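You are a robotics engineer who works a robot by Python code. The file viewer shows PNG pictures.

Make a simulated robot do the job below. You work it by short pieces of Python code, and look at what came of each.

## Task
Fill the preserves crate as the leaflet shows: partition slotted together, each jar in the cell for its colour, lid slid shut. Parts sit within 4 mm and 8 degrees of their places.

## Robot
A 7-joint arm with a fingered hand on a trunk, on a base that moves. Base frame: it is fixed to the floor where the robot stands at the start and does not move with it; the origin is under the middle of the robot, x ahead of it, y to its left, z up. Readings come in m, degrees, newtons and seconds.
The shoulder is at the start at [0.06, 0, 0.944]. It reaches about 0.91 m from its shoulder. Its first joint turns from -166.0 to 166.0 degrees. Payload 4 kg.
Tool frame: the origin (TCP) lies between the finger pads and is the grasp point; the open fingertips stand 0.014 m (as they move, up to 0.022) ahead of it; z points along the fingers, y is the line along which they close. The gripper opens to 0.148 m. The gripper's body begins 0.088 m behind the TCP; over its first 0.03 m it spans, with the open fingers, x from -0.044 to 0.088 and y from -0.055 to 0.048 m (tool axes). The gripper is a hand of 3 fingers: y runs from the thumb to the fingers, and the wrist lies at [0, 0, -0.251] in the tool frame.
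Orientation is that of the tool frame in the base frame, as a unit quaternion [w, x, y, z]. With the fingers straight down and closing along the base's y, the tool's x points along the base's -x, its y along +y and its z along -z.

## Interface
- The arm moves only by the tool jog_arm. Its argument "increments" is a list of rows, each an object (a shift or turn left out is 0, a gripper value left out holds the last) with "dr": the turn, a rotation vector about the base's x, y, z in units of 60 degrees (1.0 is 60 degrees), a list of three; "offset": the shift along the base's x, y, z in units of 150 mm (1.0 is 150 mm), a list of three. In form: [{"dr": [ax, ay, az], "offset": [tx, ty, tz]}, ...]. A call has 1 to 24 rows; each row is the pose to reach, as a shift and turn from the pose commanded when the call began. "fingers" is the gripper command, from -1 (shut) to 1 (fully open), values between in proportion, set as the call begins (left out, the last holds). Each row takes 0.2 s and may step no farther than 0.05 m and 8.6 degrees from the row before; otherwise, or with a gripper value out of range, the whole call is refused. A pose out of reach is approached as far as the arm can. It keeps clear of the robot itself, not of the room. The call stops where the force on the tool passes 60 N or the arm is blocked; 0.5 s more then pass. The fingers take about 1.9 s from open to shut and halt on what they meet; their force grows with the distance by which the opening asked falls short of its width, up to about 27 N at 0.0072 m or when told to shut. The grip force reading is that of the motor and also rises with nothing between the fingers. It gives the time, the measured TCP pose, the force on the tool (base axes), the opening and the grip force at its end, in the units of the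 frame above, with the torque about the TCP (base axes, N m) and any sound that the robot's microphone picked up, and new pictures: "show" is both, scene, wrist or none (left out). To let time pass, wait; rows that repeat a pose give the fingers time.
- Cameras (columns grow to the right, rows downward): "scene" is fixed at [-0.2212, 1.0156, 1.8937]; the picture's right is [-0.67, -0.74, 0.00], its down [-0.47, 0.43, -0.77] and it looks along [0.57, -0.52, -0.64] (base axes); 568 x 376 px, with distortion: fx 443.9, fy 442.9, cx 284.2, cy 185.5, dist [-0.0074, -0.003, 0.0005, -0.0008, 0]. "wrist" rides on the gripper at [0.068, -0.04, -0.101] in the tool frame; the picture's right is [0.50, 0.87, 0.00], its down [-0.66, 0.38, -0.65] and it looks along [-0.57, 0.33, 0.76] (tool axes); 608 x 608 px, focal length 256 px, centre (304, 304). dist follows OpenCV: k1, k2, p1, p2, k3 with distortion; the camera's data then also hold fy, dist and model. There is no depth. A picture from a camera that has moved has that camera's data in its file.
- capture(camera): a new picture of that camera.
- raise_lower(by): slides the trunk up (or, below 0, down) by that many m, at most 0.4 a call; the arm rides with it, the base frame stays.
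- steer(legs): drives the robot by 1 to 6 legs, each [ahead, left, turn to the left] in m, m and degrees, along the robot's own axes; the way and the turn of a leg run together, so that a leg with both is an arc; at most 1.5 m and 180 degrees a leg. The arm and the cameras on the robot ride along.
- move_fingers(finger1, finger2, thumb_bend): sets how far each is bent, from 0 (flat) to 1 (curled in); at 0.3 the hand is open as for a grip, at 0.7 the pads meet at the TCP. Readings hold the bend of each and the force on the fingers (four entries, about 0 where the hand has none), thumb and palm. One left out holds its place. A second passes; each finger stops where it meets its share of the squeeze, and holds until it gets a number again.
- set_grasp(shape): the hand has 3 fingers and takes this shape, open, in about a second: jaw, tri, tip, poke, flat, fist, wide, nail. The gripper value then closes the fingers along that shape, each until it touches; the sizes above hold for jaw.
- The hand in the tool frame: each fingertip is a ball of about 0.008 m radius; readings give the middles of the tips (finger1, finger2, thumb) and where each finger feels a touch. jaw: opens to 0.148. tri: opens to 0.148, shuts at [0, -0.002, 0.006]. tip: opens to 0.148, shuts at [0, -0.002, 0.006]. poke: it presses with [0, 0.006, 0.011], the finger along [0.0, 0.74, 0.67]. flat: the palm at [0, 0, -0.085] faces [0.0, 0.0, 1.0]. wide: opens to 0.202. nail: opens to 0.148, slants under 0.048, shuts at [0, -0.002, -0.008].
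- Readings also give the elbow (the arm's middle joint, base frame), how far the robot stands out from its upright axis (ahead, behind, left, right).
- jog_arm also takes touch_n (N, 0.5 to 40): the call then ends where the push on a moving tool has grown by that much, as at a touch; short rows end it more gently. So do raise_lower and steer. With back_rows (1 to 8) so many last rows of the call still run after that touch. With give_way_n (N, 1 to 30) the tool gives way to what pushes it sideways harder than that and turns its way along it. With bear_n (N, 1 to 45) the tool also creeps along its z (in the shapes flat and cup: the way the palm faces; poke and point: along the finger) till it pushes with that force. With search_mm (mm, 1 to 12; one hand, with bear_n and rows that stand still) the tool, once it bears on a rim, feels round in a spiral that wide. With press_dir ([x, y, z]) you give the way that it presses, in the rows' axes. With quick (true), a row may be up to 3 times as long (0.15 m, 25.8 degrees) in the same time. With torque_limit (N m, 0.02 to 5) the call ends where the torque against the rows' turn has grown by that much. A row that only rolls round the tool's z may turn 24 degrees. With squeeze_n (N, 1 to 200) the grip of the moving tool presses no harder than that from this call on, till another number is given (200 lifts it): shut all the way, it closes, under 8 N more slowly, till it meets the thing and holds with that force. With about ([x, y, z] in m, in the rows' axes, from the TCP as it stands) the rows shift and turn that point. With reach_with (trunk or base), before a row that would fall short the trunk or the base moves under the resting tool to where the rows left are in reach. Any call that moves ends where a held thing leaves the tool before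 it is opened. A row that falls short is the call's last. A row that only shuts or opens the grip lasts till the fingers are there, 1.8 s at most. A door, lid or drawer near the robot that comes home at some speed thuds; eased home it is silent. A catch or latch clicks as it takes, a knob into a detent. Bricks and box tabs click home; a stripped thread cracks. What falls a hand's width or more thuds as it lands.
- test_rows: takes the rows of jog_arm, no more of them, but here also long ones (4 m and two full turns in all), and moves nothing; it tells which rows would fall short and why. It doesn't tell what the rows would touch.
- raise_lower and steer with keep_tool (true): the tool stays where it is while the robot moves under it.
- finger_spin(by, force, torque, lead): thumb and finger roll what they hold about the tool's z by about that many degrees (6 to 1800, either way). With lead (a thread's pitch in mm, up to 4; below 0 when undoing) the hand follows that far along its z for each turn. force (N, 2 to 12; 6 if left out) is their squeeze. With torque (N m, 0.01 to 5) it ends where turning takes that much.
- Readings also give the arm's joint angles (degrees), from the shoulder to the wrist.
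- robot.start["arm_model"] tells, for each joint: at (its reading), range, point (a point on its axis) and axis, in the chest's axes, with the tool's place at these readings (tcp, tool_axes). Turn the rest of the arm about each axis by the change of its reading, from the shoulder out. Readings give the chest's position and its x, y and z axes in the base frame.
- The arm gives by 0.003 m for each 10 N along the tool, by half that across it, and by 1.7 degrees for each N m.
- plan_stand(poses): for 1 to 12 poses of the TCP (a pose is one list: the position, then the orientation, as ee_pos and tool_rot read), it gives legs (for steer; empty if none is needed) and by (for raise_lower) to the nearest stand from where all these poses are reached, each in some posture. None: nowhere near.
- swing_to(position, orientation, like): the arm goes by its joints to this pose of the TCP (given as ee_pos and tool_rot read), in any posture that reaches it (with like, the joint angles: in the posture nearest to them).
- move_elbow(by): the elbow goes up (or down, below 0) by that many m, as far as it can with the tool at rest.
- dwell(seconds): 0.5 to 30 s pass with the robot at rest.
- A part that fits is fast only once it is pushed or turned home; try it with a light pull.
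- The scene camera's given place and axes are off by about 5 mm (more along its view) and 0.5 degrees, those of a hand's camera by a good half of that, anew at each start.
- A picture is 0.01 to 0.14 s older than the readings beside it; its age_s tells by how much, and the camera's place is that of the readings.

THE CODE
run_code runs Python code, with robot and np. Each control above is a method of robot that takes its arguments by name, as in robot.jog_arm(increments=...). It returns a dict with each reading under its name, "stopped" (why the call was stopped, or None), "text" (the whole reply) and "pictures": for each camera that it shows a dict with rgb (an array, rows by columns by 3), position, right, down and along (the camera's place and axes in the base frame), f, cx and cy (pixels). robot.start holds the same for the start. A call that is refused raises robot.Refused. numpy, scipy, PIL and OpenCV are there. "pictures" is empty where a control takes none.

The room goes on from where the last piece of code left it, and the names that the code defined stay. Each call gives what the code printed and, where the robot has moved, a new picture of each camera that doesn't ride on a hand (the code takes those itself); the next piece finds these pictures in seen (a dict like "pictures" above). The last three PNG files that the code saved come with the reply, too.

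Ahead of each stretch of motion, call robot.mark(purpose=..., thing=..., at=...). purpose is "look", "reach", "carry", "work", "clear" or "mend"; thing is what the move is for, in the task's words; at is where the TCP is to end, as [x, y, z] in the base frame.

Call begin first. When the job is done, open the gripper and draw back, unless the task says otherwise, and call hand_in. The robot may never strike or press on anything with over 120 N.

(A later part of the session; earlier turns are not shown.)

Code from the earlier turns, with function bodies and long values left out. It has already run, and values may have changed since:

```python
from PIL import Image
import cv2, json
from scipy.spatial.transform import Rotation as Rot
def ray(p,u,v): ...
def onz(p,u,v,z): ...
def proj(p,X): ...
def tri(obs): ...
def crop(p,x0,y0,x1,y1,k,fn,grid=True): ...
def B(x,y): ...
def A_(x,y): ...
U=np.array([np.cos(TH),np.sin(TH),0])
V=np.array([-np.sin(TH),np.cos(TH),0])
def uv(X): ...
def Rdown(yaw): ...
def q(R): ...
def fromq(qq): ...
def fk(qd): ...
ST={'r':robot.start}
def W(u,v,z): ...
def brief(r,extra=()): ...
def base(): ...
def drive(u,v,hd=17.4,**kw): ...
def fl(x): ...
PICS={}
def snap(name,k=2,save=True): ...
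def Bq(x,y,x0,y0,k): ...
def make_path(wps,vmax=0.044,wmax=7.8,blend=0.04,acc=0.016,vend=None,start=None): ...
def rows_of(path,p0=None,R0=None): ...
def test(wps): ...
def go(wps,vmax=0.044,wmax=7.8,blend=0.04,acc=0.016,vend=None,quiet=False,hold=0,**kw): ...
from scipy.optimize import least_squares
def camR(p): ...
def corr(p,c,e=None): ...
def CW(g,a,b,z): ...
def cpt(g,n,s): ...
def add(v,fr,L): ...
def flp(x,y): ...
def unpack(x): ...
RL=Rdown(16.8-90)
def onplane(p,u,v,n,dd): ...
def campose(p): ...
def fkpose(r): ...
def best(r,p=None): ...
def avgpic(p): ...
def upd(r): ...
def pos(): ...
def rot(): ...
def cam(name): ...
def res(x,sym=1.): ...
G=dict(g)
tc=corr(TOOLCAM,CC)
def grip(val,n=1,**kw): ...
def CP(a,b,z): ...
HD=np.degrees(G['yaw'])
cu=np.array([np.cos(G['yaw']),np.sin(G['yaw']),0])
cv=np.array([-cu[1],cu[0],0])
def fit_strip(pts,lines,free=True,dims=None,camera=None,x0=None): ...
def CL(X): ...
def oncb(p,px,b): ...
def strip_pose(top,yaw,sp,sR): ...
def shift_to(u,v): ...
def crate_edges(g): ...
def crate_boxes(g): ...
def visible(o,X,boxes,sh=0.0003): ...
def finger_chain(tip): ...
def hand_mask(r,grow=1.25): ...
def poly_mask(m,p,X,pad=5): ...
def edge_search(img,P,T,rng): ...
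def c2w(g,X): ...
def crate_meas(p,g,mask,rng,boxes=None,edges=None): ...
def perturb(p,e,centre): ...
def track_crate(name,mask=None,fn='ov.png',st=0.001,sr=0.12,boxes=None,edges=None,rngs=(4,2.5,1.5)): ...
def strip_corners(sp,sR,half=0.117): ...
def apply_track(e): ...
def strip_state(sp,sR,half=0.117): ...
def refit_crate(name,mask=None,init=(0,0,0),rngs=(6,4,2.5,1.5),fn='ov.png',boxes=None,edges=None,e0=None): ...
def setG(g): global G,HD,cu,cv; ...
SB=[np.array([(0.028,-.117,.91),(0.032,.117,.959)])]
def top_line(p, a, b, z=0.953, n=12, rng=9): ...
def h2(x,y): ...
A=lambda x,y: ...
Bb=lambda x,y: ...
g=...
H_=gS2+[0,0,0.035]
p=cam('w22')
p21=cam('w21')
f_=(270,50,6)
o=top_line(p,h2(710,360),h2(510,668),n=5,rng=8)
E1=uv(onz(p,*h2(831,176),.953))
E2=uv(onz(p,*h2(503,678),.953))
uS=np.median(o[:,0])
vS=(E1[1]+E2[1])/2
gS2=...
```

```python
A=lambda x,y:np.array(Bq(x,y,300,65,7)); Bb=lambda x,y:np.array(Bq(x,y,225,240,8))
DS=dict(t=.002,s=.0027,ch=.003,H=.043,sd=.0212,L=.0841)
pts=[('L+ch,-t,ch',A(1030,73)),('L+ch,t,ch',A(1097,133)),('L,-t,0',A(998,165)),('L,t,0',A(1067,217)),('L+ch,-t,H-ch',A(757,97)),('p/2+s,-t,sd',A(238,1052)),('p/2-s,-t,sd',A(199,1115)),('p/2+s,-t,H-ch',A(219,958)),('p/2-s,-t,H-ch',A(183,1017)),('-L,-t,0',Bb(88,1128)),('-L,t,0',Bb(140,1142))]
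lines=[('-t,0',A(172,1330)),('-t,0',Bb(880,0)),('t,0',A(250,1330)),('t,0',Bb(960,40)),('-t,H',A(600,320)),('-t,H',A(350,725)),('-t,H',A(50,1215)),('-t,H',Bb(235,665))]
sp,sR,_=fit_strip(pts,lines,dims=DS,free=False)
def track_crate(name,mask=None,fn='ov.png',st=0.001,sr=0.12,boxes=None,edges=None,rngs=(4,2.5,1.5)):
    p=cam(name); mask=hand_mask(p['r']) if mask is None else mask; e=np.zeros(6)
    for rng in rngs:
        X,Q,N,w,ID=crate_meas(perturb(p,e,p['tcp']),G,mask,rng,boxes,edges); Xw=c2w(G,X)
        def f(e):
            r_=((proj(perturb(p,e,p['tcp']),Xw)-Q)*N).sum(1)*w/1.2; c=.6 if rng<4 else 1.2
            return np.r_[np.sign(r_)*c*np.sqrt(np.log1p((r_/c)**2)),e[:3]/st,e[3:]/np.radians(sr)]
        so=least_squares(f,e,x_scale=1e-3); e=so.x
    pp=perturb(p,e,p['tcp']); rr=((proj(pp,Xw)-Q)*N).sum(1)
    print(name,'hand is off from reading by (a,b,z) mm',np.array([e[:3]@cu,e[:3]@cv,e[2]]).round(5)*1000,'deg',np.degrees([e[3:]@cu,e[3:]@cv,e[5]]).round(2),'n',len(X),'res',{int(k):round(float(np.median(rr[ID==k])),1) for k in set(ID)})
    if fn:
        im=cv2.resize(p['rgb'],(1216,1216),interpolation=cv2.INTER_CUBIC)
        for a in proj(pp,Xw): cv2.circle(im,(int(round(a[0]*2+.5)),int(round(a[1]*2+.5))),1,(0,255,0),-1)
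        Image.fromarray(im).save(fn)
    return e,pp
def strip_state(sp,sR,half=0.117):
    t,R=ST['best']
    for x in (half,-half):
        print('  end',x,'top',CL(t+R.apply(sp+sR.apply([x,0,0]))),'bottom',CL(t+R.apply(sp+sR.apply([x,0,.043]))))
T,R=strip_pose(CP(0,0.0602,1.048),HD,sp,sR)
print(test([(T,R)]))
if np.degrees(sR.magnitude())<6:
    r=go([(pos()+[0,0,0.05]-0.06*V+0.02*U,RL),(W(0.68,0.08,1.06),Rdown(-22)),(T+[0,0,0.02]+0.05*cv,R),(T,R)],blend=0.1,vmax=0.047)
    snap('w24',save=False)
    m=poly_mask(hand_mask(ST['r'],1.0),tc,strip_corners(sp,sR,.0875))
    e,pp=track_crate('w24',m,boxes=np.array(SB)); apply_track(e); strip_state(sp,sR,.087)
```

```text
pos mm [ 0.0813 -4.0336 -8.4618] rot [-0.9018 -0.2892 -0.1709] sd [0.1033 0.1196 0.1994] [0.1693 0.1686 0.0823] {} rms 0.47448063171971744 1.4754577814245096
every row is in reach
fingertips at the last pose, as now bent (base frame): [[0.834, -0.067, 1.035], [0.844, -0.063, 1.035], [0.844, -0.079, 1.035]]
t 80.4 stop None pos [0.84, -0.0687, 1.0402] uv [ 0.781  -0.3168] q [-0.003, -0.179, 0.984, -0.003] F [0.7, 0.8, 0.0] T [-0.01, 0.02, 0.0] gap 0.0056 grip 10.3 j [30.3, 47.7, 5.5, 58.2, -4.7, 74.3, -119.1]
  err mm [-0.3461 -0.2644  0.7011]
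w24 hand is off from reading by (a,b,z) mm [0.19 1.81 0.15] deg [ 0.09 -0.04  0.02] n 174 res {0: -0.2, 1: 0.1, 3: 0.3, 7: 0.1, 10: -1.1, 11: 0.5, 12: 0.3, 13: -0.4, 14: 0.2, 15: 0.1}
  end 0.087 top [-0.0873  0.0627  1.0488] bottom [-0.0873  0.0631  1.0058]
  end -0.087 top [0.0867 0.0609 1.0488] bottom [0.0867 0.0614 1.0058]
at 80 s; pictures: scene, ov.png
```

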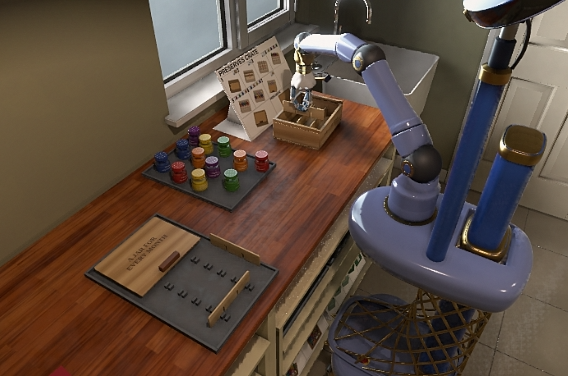

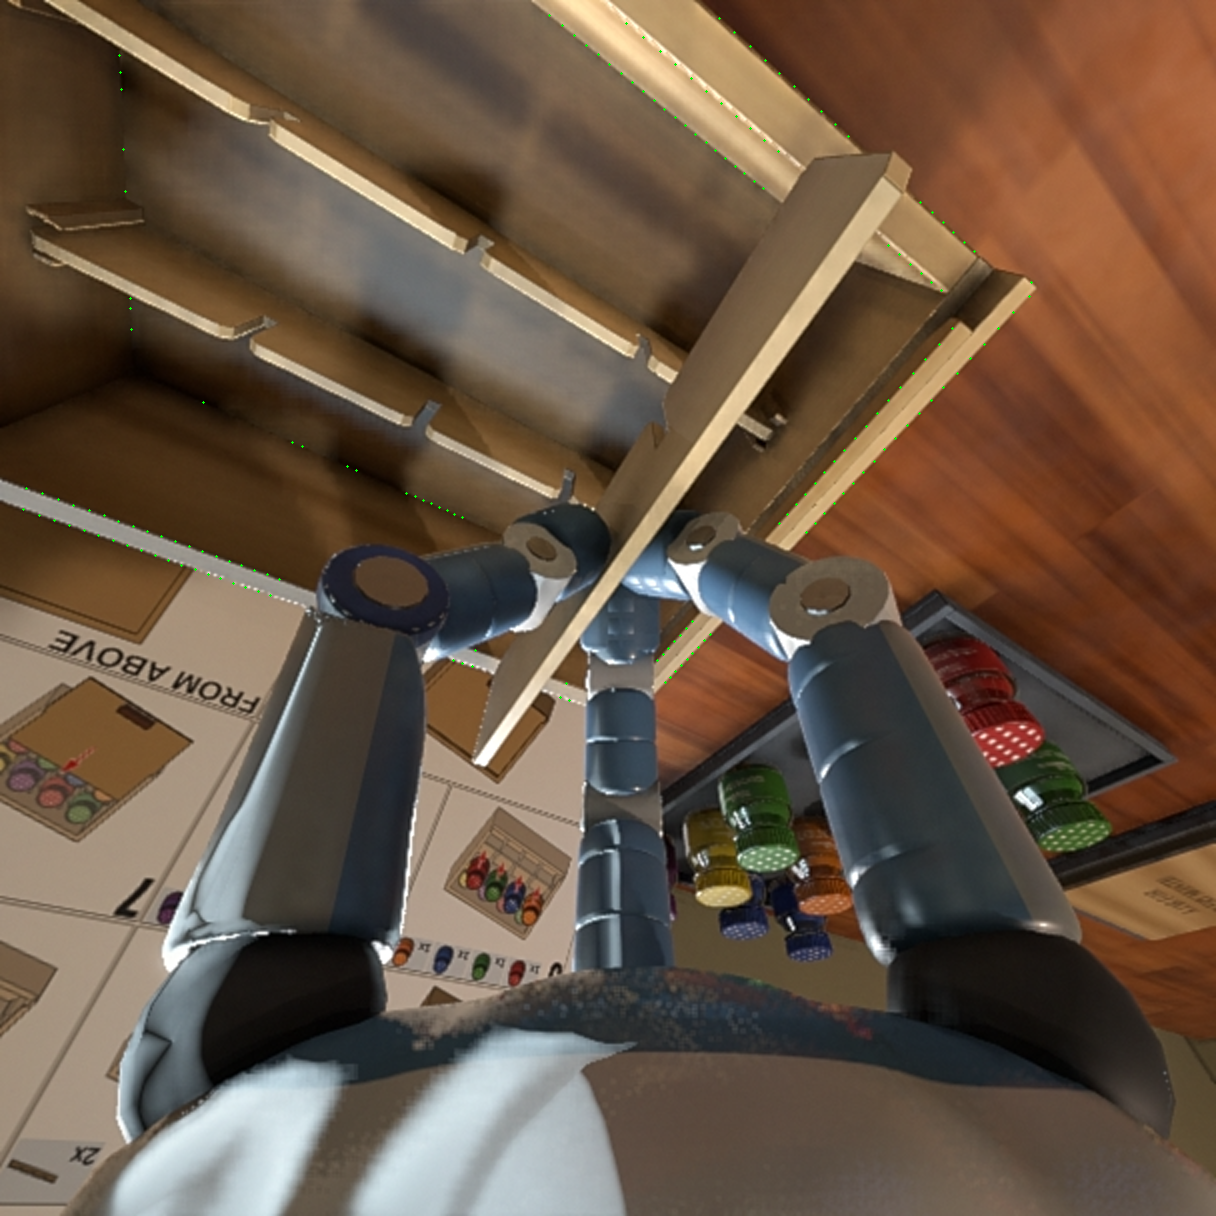

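```python
for n,a,b in [('front L',(628,351),(655,370)),('front C',(458,245),(487,262)),('front R',(247,110),(278,131)),('back C',(405,418),(432,433)),('back R',(224,332),(256,349))]:
    print(n,(CL(onz(pp,*h2(*a),.9574))+CL(onz(pp,*h2(*b),.9574)))/2)
T,R=strip_pose(CP(0,0.0602,0.954),HD,sp,sR)
T0=T.copy(); T0[2]=pos()[2]-0.004
r=go([(T0,R),(T,R)],vmax=0.005,acc=0.004,blend=0.001,touch_n=5)
print(r['finger forces'],r.get('touch'))
snap('w25')
e,pp=track_crate('w25',m,fn=None,boxes=np.array(SB)); apply_track(e); strip_state(sp,sR,.087)
```

```text
front L [-0.0287  0.0596  0.9574]
front C [-0.0294 -0.0003  0.9574]
front R [-0.0302 -0.0584  0.9574]
back C [ 0.03   -0.0001  0.9574]
back R [ 0.0307 -0.0595  0.9574]
t 85.0 stop stopped in row 20: the force on the tool changed by as much as was asked; the commanded pose now lies on the row's line, as far along as the tool got pos [0.8408, -0.0701, 0.9491] uv [ 0.7814 -0.3183] q [-0.003, -0.188, 0.982, -0.01] F [-1.2, -1.0, 1.1] T [0.02, -0.04, 0.01] gap 0.0052 grip 10.0 j [29.3, 53.2, 3.5, 64.4, -4.5, 62.3, -119.9]
  err mm [ 0.4907 -2.0167  3.653 ]
[0.1, 1.1, 0.0, 0.0, 9.2, 0.1] [None, [-0.0291, 0.0129, -0.0059], [0.0001, -0.0063, 0.005]]
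w25 hand is off from reading by (a,b,z) mm [ 0.42  0.24 -0.06] deg [ 0.03 -0.11  0.  ] n 114 res {0: -0.3, 1: 0.2, 2: 0.0, 10: -1.5, 11: -1.0, 12: 0.1, 13: -0.4, 14: 0.4, 15: -0.5}
  end 0.087 top [-0.0868  0.0578  0.9577] bottom [-0.0869  0.0576  0.9147]
  end -0.087 top [0.0872 0.0591 0.9575] bottom [0.0871 0.0589 0.9145]
at 85 s; pictures: scene, w25.png
```

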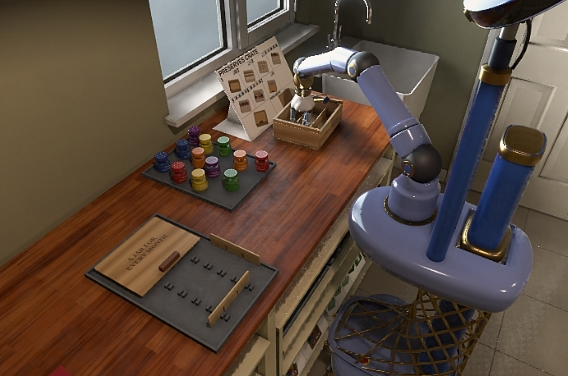

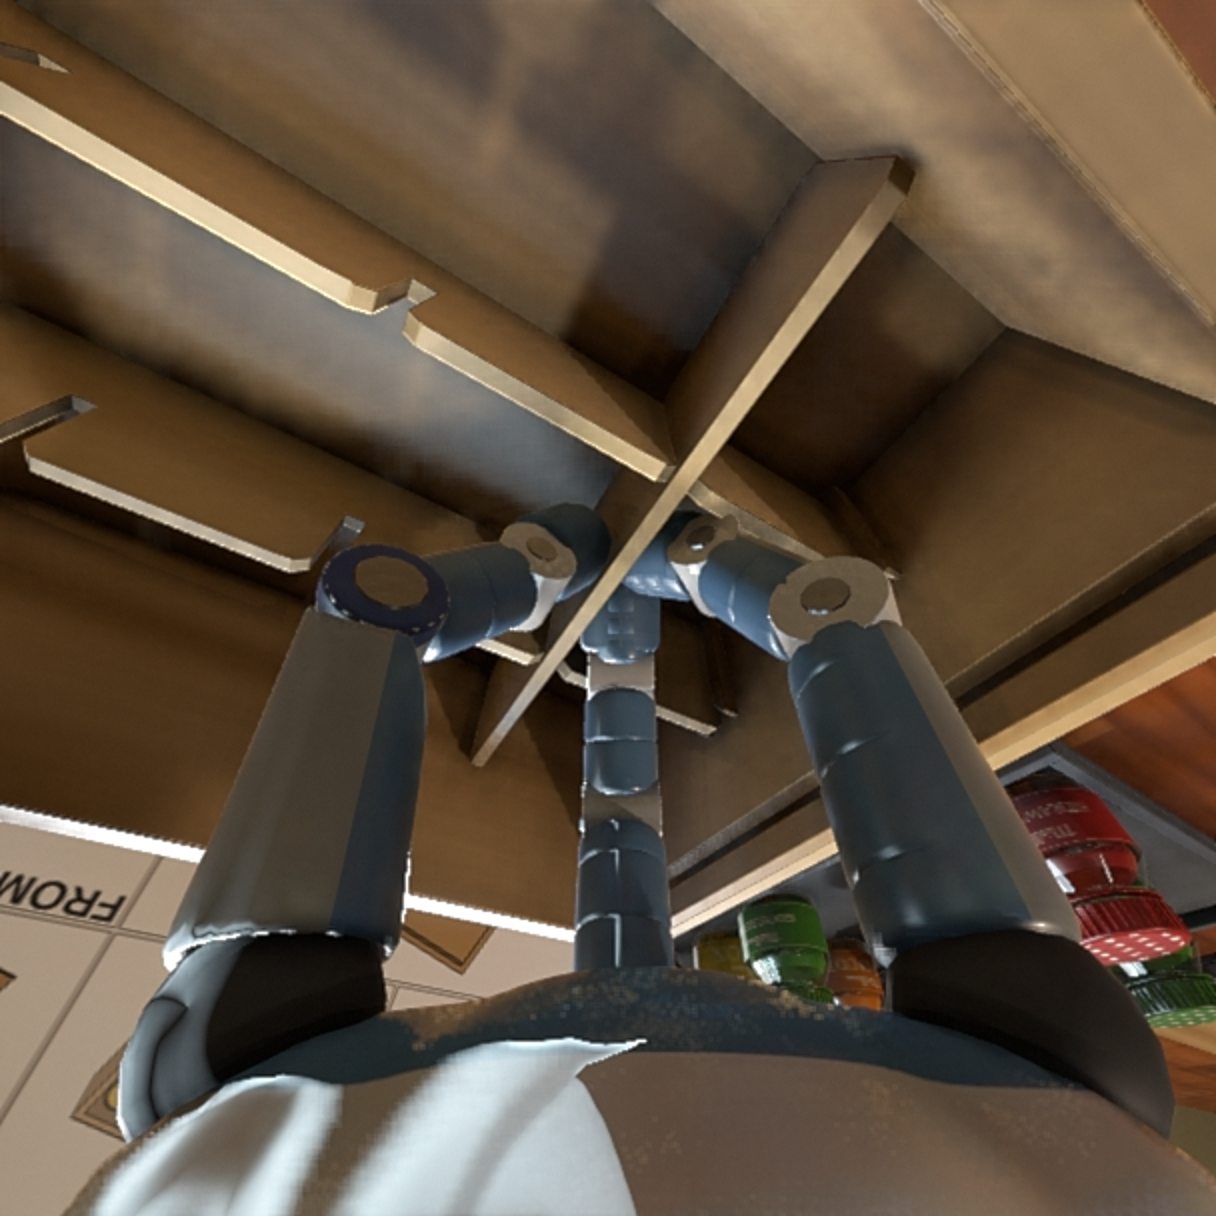

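```python
upd(ST['r'])
robot.mark(purpose='clear',thing='short partition strip',at=fl(pos()+[0,0,0.1]))
r=upd(robot.move_fingers(thumb_bend=0.61)); brief(r); print(r['fingertips'],r['bend'],r['finger forces'],r.get('touch'))
snap('w26')
```

```text
t 86.0 stop None pos [0.8408, -0.0696, 0.9492] uv [ 0.7815 -0.3178] q [-0.003, -0.188, 0.982, -0.01] F [-1.1, 0.6, 2.2] T [0.06, 0.01, 0.04] gap 0.0122 grip 2.3 j [29.3, 53.2, 3.5, 64.4, -4.5, 62.4, -119.9]
[[0.0071, 0.0034, 0.0066], [-0.0059, 0.0045, 0.0055], [0.0005, -0.0225, 0.005]] [0.7, 0.7, 0.61] [1.7, 2.8, 0.0, 0.1, 0.1, 0.0] [[0.0294, 0.0135, -0.0056], [-0.0291, 0.0133, -0.0063], None]
at 86 s; pictures: scene, w26.png
```

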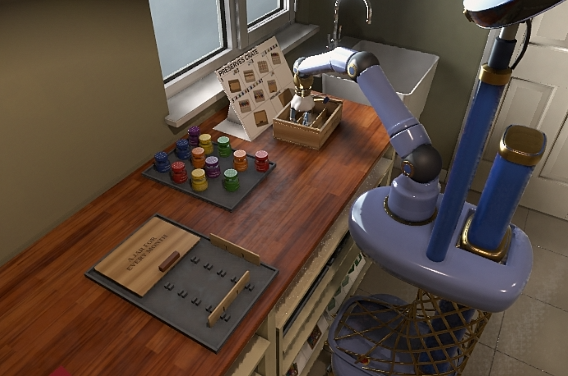

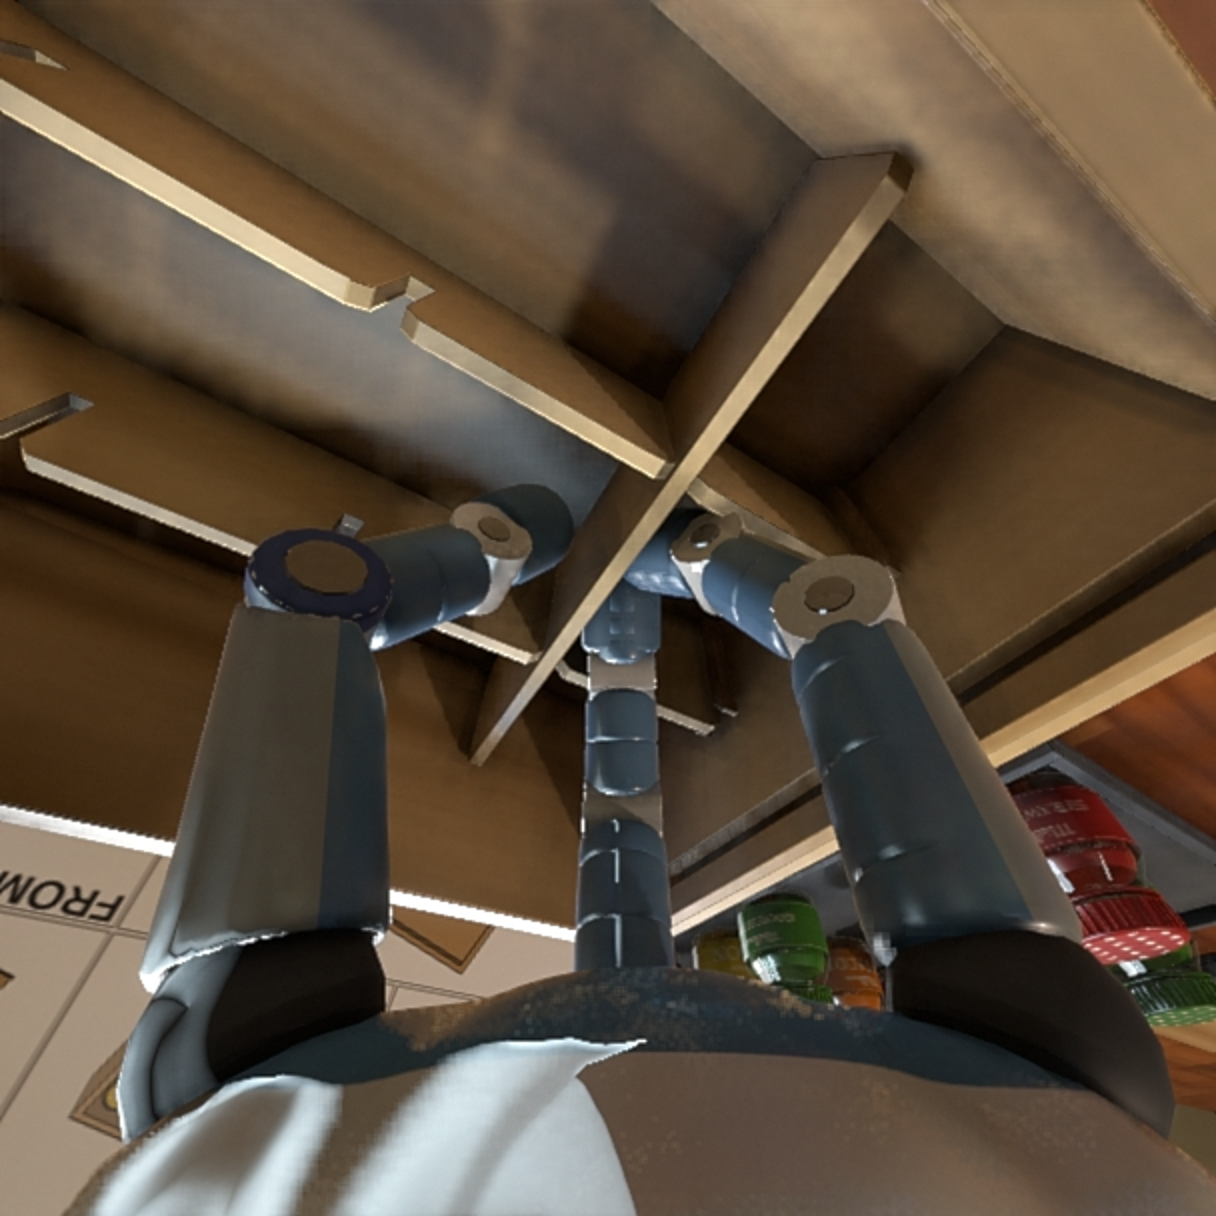

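```python
P=pos(); Rn=rot()
r=go([(P+0.0015*cv+[0,0,0.004],None),(P+0.002*cv+[0,0,0.085],None)],vmax=0.035,acc=0.007,blend=0.003,vend=0.02)
snap('w27',save=False)
gS1=W(0.5645+0.004,0.4885,0.9475)
robot.mark(purpose='reach',thing='second short partition strip',at=fl(gS1))
H_=gS1+[0,0,0.033]
r=go([(pos()+[0,0,0.03]+0.04*V,None),(W(0.68,0.10,1.06),Rdown(-28)),(gS1+[0,0,0.08]-0.03*V,RL),(H_,RL)],blend=0.1,vmax=0.048,fingers=-0.7)
snap('w28'); p=cam('w28')
Image.fromarray(PICS['w27']['rgb']).save('a.png')
```

```text
t 87.7 stop None pos [0.8405, -0.0686, 1.0341] uv [ 0.7815 -0.3168] q [-0.003, -0.188, 0.982, -0.011] F [0.6, 0.3, 0.4] T [0.01, 0.01, -0.01] gap 0.0142 grip 0.1 j [29.4, 47.7, 4.1, 59.2, -4.5, 73.0, -120.1]
  err mm [ 0.4806 -0.9037 -0.1565]
t 92.3 stop None pos [0.3949, 0.638, 0.9801] uv [0.5676 0.4907] q [0.0, 0.599, 0.801, 0.0] F [0.5, 0.2, -0.3] T [0.02, 0.0, 0.04] gap 0.0226 grip 0.1 j [-58.7, 54.2, 2.5, 56.6, -2.3, 69.3, 61.4]
  err mm [-0.9651  0.7136 -0.2429]
at 92 s; pictures: scene, w28.png, a.png
```

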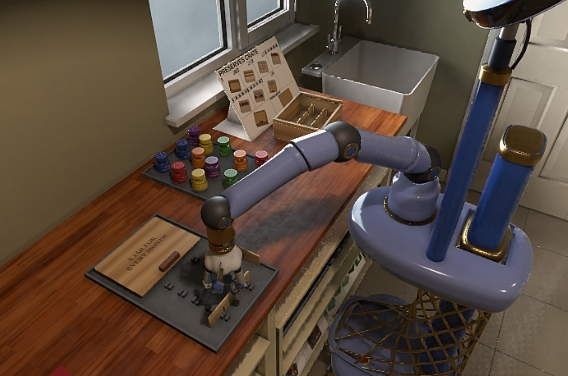

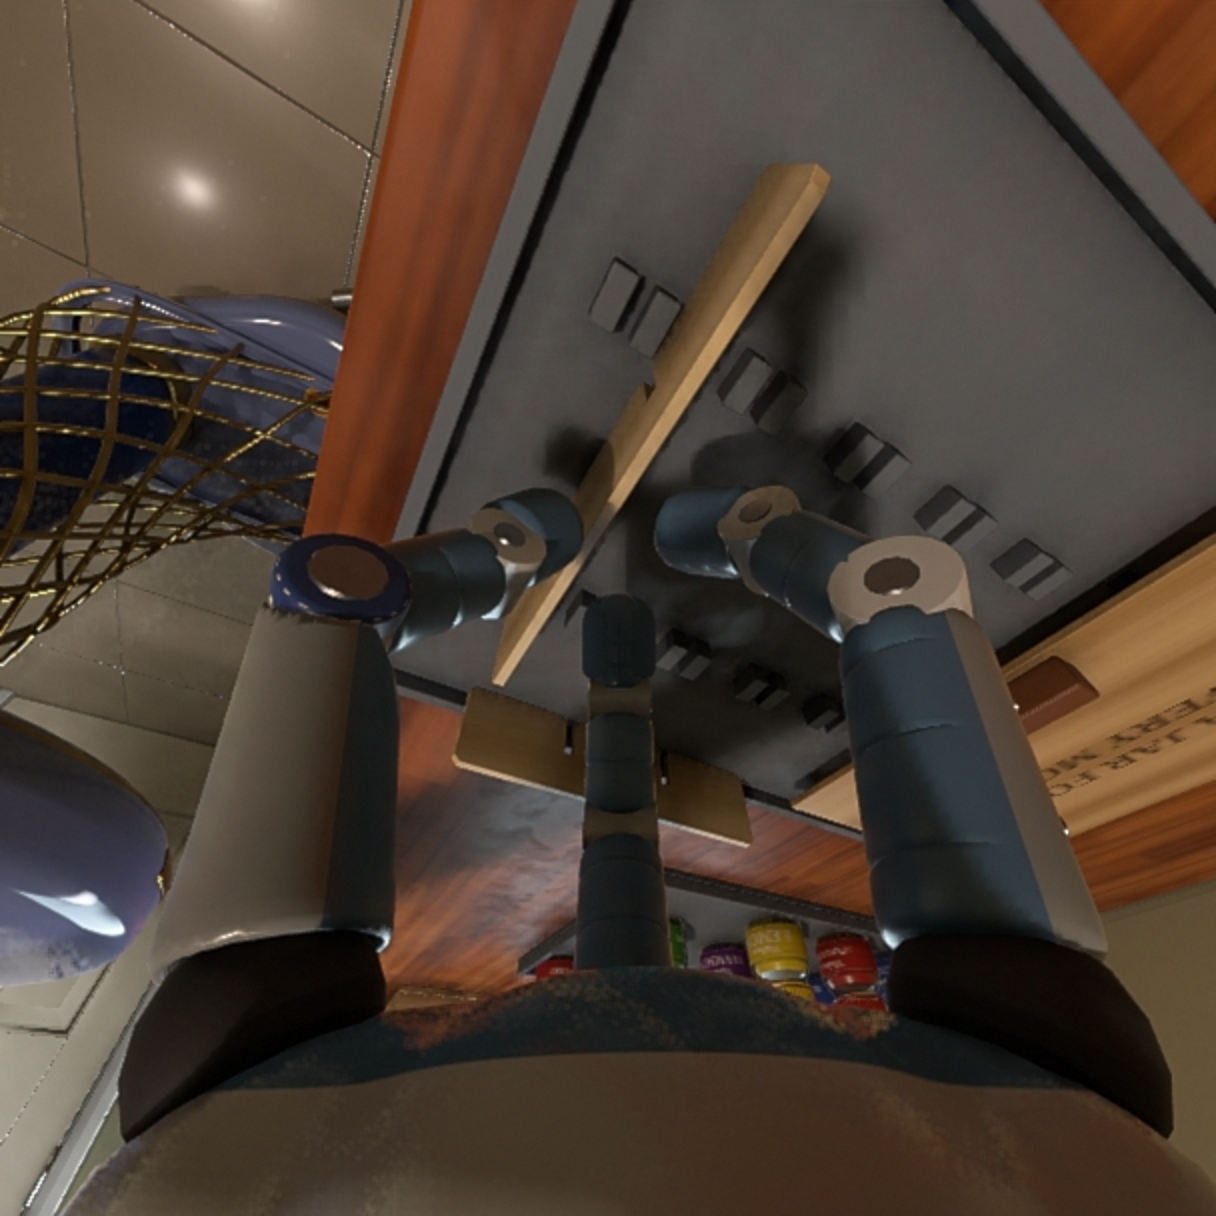

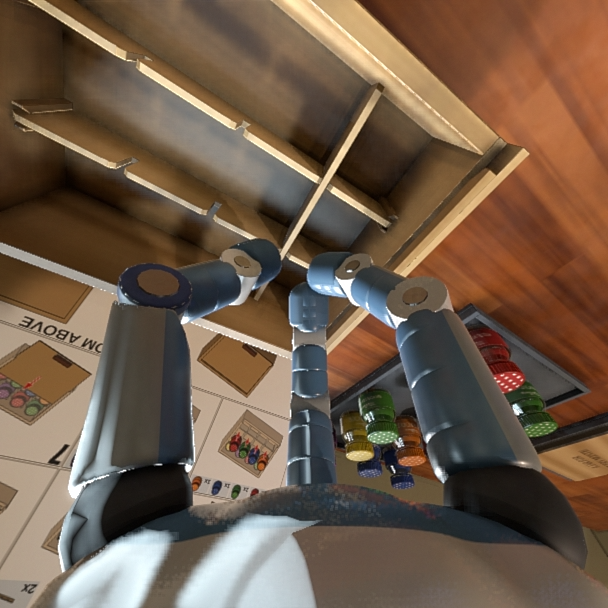

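```python
o=top_line(p,h2(800,212),h2(505,672),n=6,rng=8); print(o.T)
E1=uv(onz(p,*h2(816,189),.953)); E2=uv(onz(p,*h2(498,682),.953)); print(E1,E2,(E1+E2)/2,uv(pos()))
uS=np.median(o[:,0]); vS=(E1[1]+E2[1])/2
if abs(uS-0.5645)<0.002 and abs(vS-0.4885)<0.004:
    gS1=W(uS+0.004,vS,0.948)
    r=go([(gS1,RL)],vmax=0.012,acc=0.006); print(r['finger forces'])
    if not r['stopped'] and max(r['finger forces'])<1:
        r=grip(-1,n=4,squeeze_n=10); print(r.get('touch'))
        if r['grip_force']>6:
            robot.mark(purpose='carry',thing='second short partition strip',at=fl(CP(0,0.004,0.952)))
            r=go([(pos()+[0,0,0.06],RL)],vmax=0.025,acc=0.007); print(r['fingertips'],r['finger forces'],r.get('touch'))
snap('w29',save=False)
crop(PICS['w29'],300,65,470,255,7,'a.png')
crop(PICS['w29'],225,240,345,390,8,'b.png')
```

```text
[[0.5658 0.5656 0.5652 0.565  0.5635 0.564 ]
 [0.5681 0.5496 0.5268 0.4981 0.4611 0.4108]
 [0.0041 0.0042 0.0042 0.0043 0.0063 0.0043]]
[0.5656 0.5723] [0.5635 0.4042] [0.5645 0.4883] [0.5678 0.4895]
t 93.5 stop None pos [0.3974, 0.6369, 0.9474] uv [0.5697 0.4889] q [0.0, 0.595, 0.804, -0.001] F [-0.3, -0.5, 0.3] T [0.02, 0.02, -0.01] gap 0.0226 grip 0.1 j [-58.4, 56.3, 2.6, 58.4, -2.5, 65.4, 60.8]
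  err mm [ 0.3318  0.4041 -0.0978]
[0.0, 0.1, 0.0, 0.0, 0.0, 0.1]
t 95.1 stop None pos [0.3974, 0.6369, 0.9476] uv [0.5697 0.4889] q [0.001, 0.595, 0.804, 0.0] F [-0.5, -0.1, -0.8] T [0.02, 0.04, 0.02] gap 0.0041 grip 10.4 j [-58.4, 56.3, 2.6, 58.5, -2.5, 65.3, 60.8]
[[0.0066, 0.0034, 0.0046], [-0.0039, 0.0038, 0.005], [-0.0003, -0.0109, 0.0047]] [0.7, 0.71, 0.67] [0.0, 0.0, 0.0, 0.0, 9.2, 0.0]
[None, None, [0.0004, -0.0062, 0.0048]]
t 96.9 stop None pos [0.3986, 0.6367, 1.0068] uv [0.5708 0.4884] q [0.001, 0.595, 0.804, 0.0] F [0.1, -0.5, 0.2] T [0.01, -0.02, 0.04] gap 0.0037 grip 10.0 j [-58.4, 52.4, 2.6, 54.9, -2.3, 72.7, 60.6]
  err mm [ 0.9656 -0.7247  0.0158]
[[0.0066, 0.0034, 0.0046], [-0.0054, 0.0044, 0.0067], [-0.0005, -0.0106, 0.0056]] [0.1, 0.1, 0.1, 0.0, 9.3, 0.0] [None, None, [0.0003, -0.0065, 0.006]]
at 97 s; pictures: scene, a.png, b.png
```

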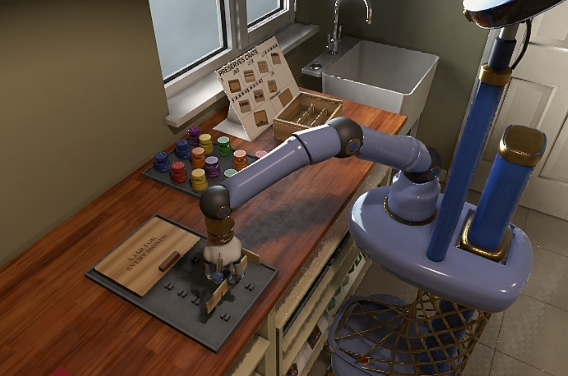

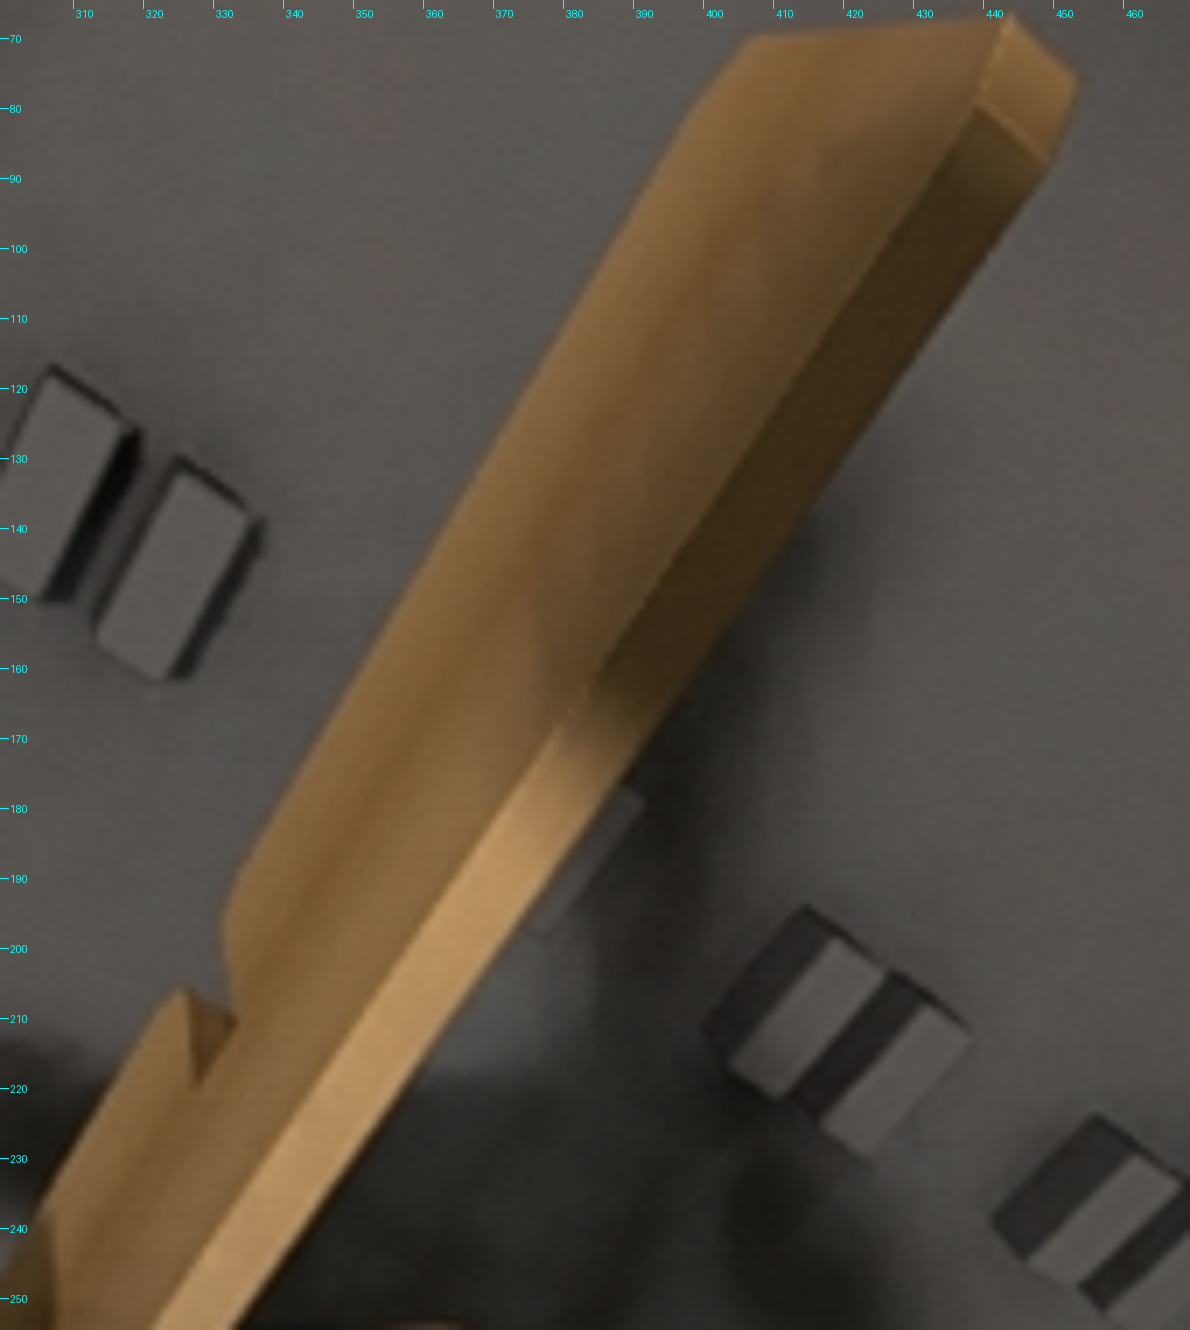

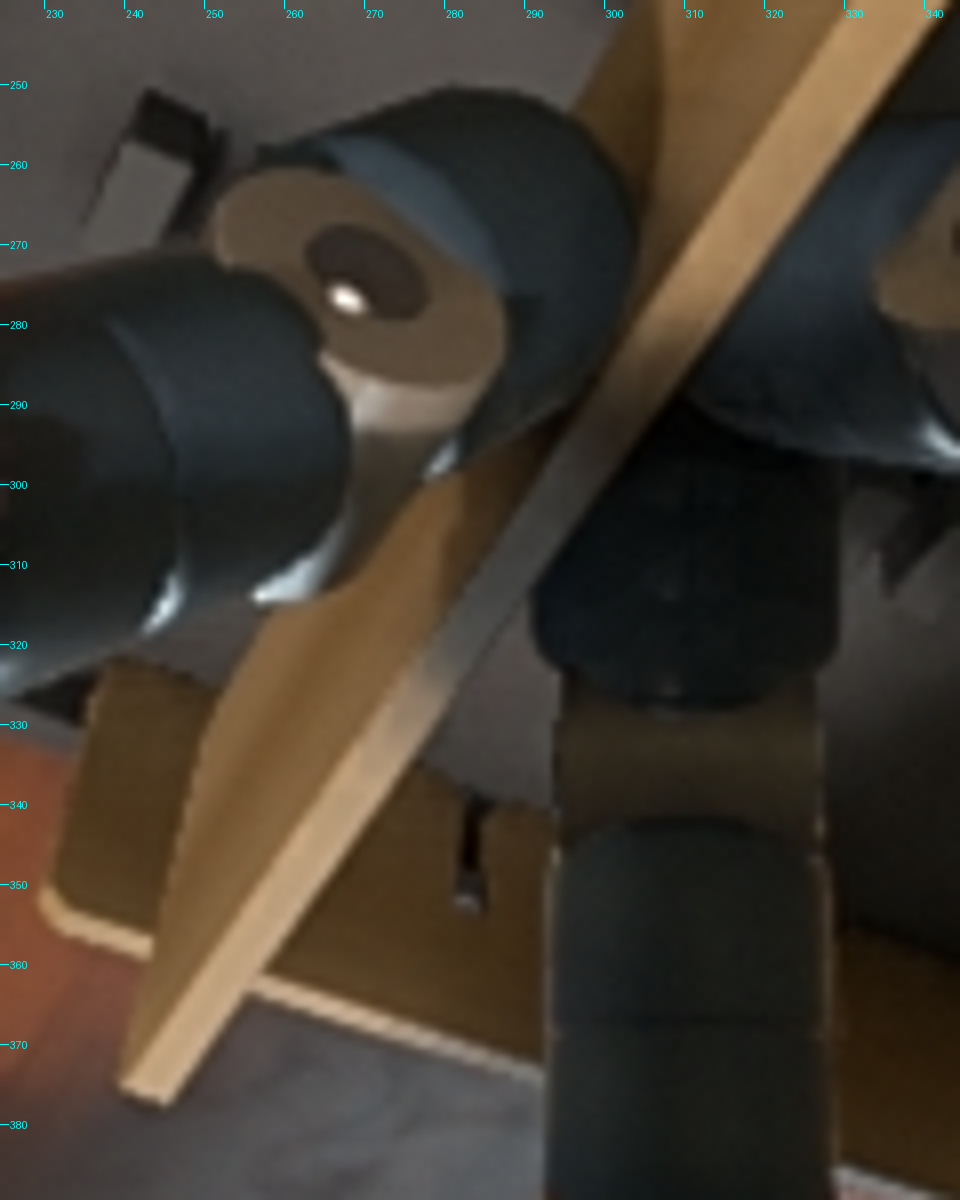

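```python
pts=[('L+ch,-t,ch',A(1012,13)),('L+ch,t,ch',A(1080,76)),('L,-t,0',A(976,103)),('L,t,0',A(1049,166)),('L+ch,-t,H-ch',A(752,37)),('p/2+s,-t,sd',A(238,1022)),('p/2-s,-t,sd',A(197,1088)),('p/2+s,-t,H-ch',A(220,925)),('p/2-s,-t,H-ch',A(185,986)),('-L,-t,0',Bb(119,1086)),('-L,t,0',Bb(168,1107))]
lines=[('-t,0',A(150,1330)),('-t,0',Bb(855,0)),('t,0',A(229,1330)),('t,0',Bb(950,10)),('-t,H',A(600,268)),('-t,H',A(350,690)),('-t,H',A(40,1215)),('-t,H',Bb(240,668))]
sp,sR,_=fit_strip(pts,lines,dims=DS,free=False)
SB.append(np.array([(-0.087,.058,.91),(0.087,.062,.958)]))
T,R=strip_pose(CP(0,0.0,1.048),HD,sp,sR)
print(test([(T+[0,0,.01],R)]))
if np.degrees(sR.magnitude())<6:
    r=go([(pos()+[0,0,0.05]-0.06*V+0.02*U,RL),(W(0.68,0.05,1.06),Rdown(-22)),(T+[0,0,0.012]+0.05*cv,R),(T,R)],blend=0.1,vmax=0.047,hold=1)
    snap('w30',save=False)
    m=poly_mask(hand_mask(ST['r'],1.0),tc,strip_corners(sp,sR,.0875))
    e,pp=track_crate('w30',m,boxes=np.array(SB)); apply_track(e); strip_state(sp,sR,.087)
```

```text
pos mm [ 0.8585 -4.2448 -6.5972] rot [-0.9979  1.0569 -1.4044] sd [0.097  0.107  0.2035] [0.1532 0.1769 0.0803] {} rms 0.3603412422078232 1.1998832493001714
every row is in reach
fingertips at the last pose, as now bent (base frame): [[0.855, -0.122, 1.046], [0.866, -0.118, 1.046], [0.866, -0.134, 1.046]]
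t 101.7 stop None pos [0.862, -0.1234, 1.0407] uv [ 0.7857 -0.3755] q [0.01, -0.169, 0.986, -0.009] F [0.2, 0.8, -0.5] T [0.02, 0.0, -0.03] gap 0.0037 grip 10.1 j [33.3, 55.0, 2.8, 44.4, -2.8, 79.2, -123.9]
  err mm [-1.4091  0.186  -0.8698]
w30 hand is off from reading by (a,b,z) mm [0.5  0.47 0.53] deg [ 0.03 -0.07  0.07] n 301 res {0: -0.2, 1: 0.0, 2: 0.1, 3: 0.1, 5: 0.5, 6: -0.5, 7: -0.4, 10: -1.0, 11: 0.5, 12: -0.1, 13: -0.4, 14: 0.2, 15: 0.1}
  end 0.087 top [-0.0878  0.002   1.0477] bottom [-0.0878  0.0018  1.0047]
  end -0.087 top [0.0862 0.0004 1.0476] bottom [0.0862 0.0003 1.0046]
at 102 s; pictures: scene, ov.png
```

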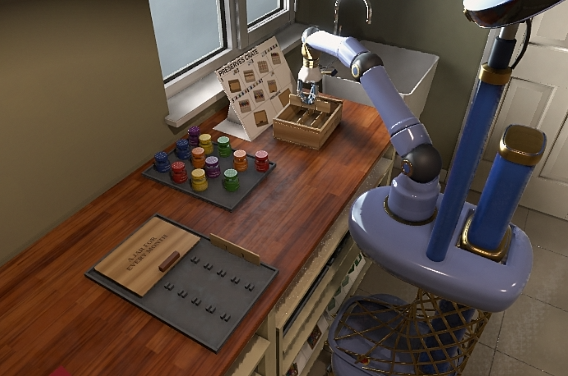

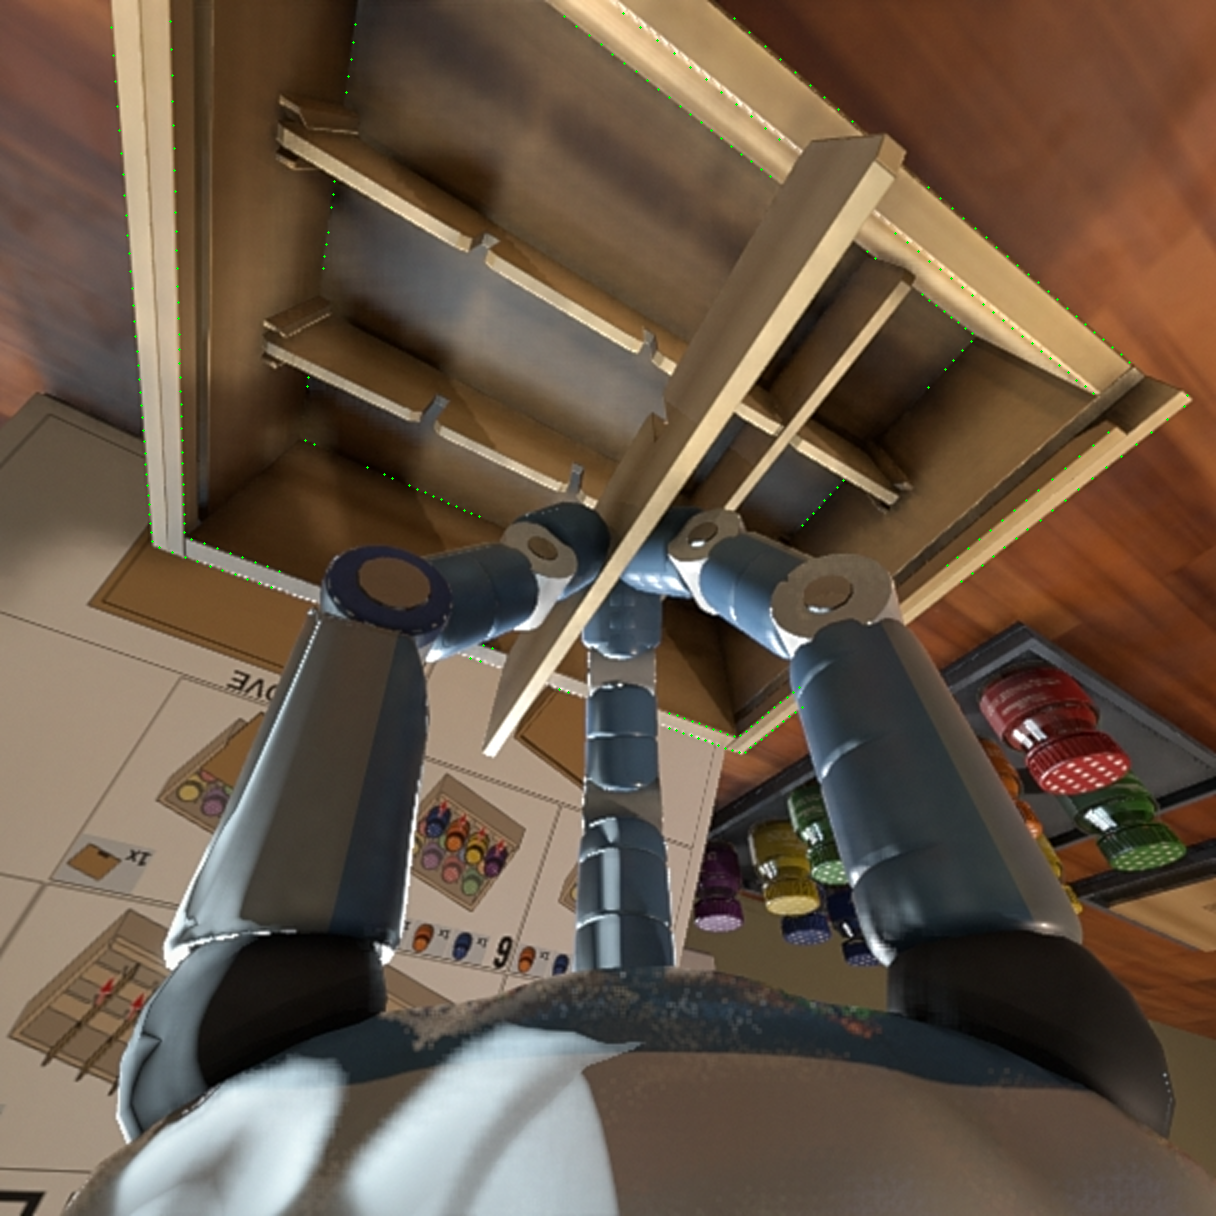

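```python
def half(R,f=.5): return Rot.from_rotvec(f*(R*rot().inv()).as_rotvec())*rot()
T,R=strip_pose(CP(0,0.0004,0.954),HD,sp,sR); R=half(R,.4)
T0=T.copy(); T0[2]=pos()[2]-0.004
r=go([(T0,R),(T,R)],vmax=0.005,acc=0.004,blend=0.001,touch_n=5)
print(r['finger forces'],r.get('touch'))
snap('w31')
e,pp=track_crate('w31',m,fn=None,boxes=np.array(SB)); apply_track(e); strip_state(sp,sR,.087)
```

```text
t 103.4 stop stopped in row 6: the force on the tool changed by as much as was asked; the commanded pose now lies on the row's line, as far along as the tool got pos [0.8616, -0.1253, 1.0231] uv [ 0.7847 -0.3772] q [0.01, -0.173, 0.985, -0.01] F [-1.9, -1.3, 1.6] T [0.01, 0.0, 0.01] gap 0.0033 grip 9.9 j [33.5, 55.8, 2.9, 45.9, -3.0, 76.8, -124.3]
  err mm [-0.6729 -2.2787 76.2301]
[0.0, 0.0, 0.1, 0.0, 9.3, 0.0] [None, None, [0.0001, -0.0062, 0.006]]
w31 hand is off from reading by (a,b,z) mm [ 0.79  0.63 -0.32] deg [ 0.02 -0.08  0.03] n 300 res {0: -0.2, 1: 0.0, 2: 0.2, 5: 0.7, 6: -0.5, 7: -0.5, 10: -1.1, 11: 0.4, 12: 0.0, 13: -0.4, 14: 0.2, 15: 0.1}
  end 0.087 top [-0.0877 -0.0007  1.0299] bottom [-0.0877 -0.001   0.9869]
  end -0.087 top [ 0.0863 -0.0009  1.0299] bottom [ 0.0863 -0.0011  0.9869]
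at 103 s; pictures: scene, w31.png
```

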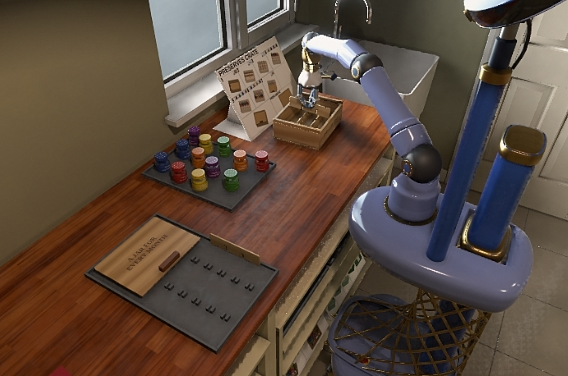

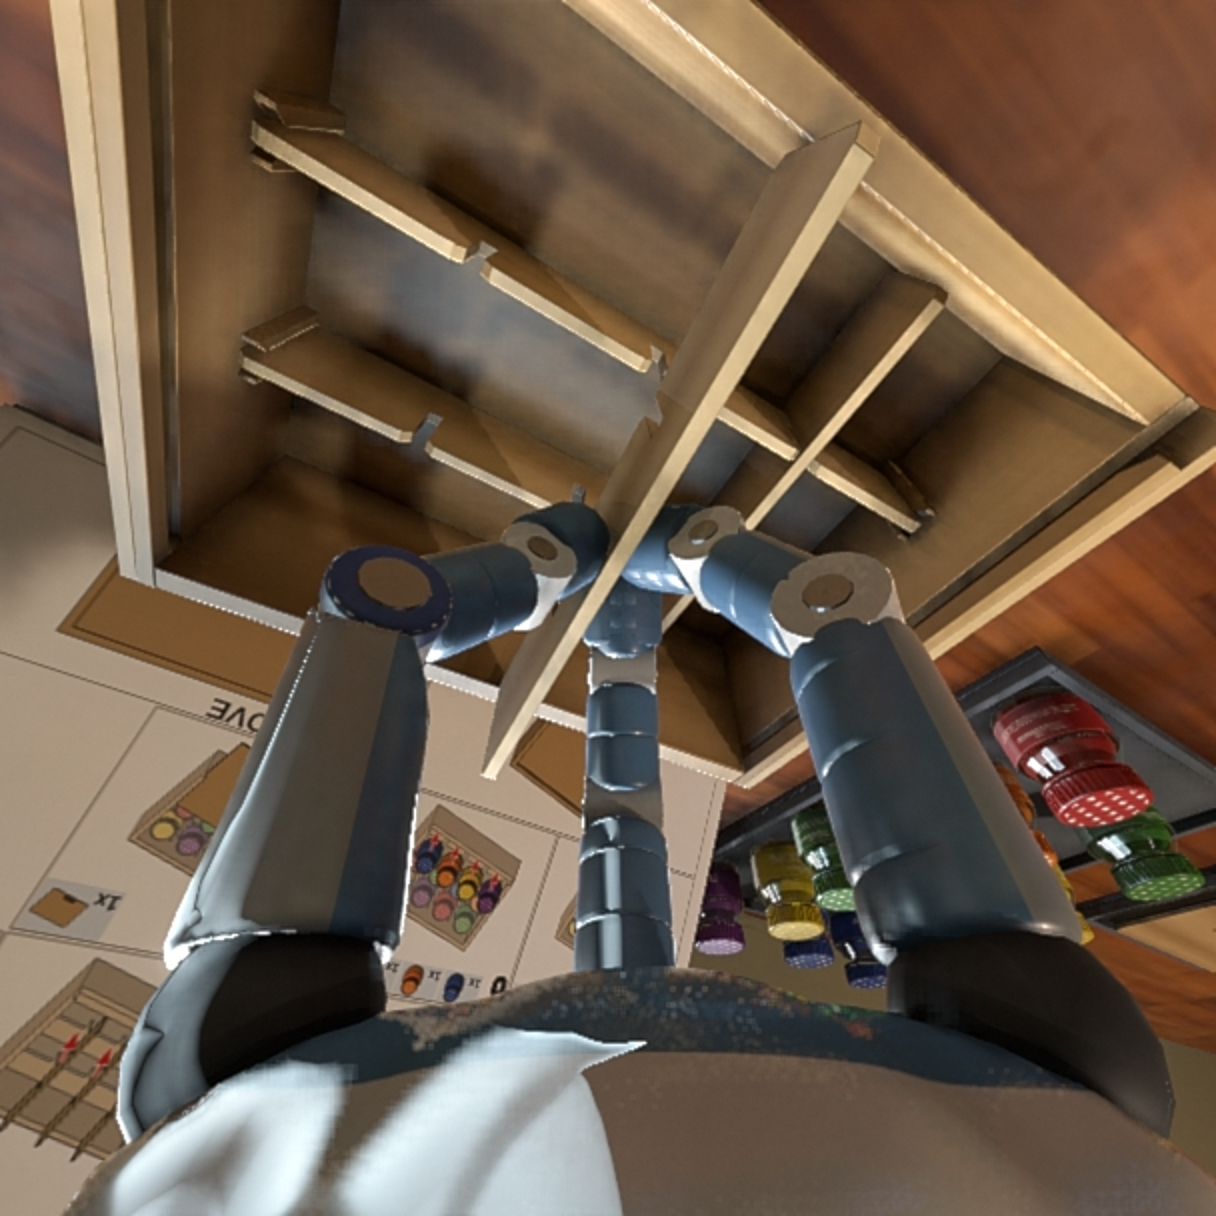

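```python
crop(PICS['w31'],295,50,465,240,7,'a.png')
crop(PICS['w31'],225,250,345,400,8,'b.png')
```

```text
at 103 s; pictures: a.png, b.png
```

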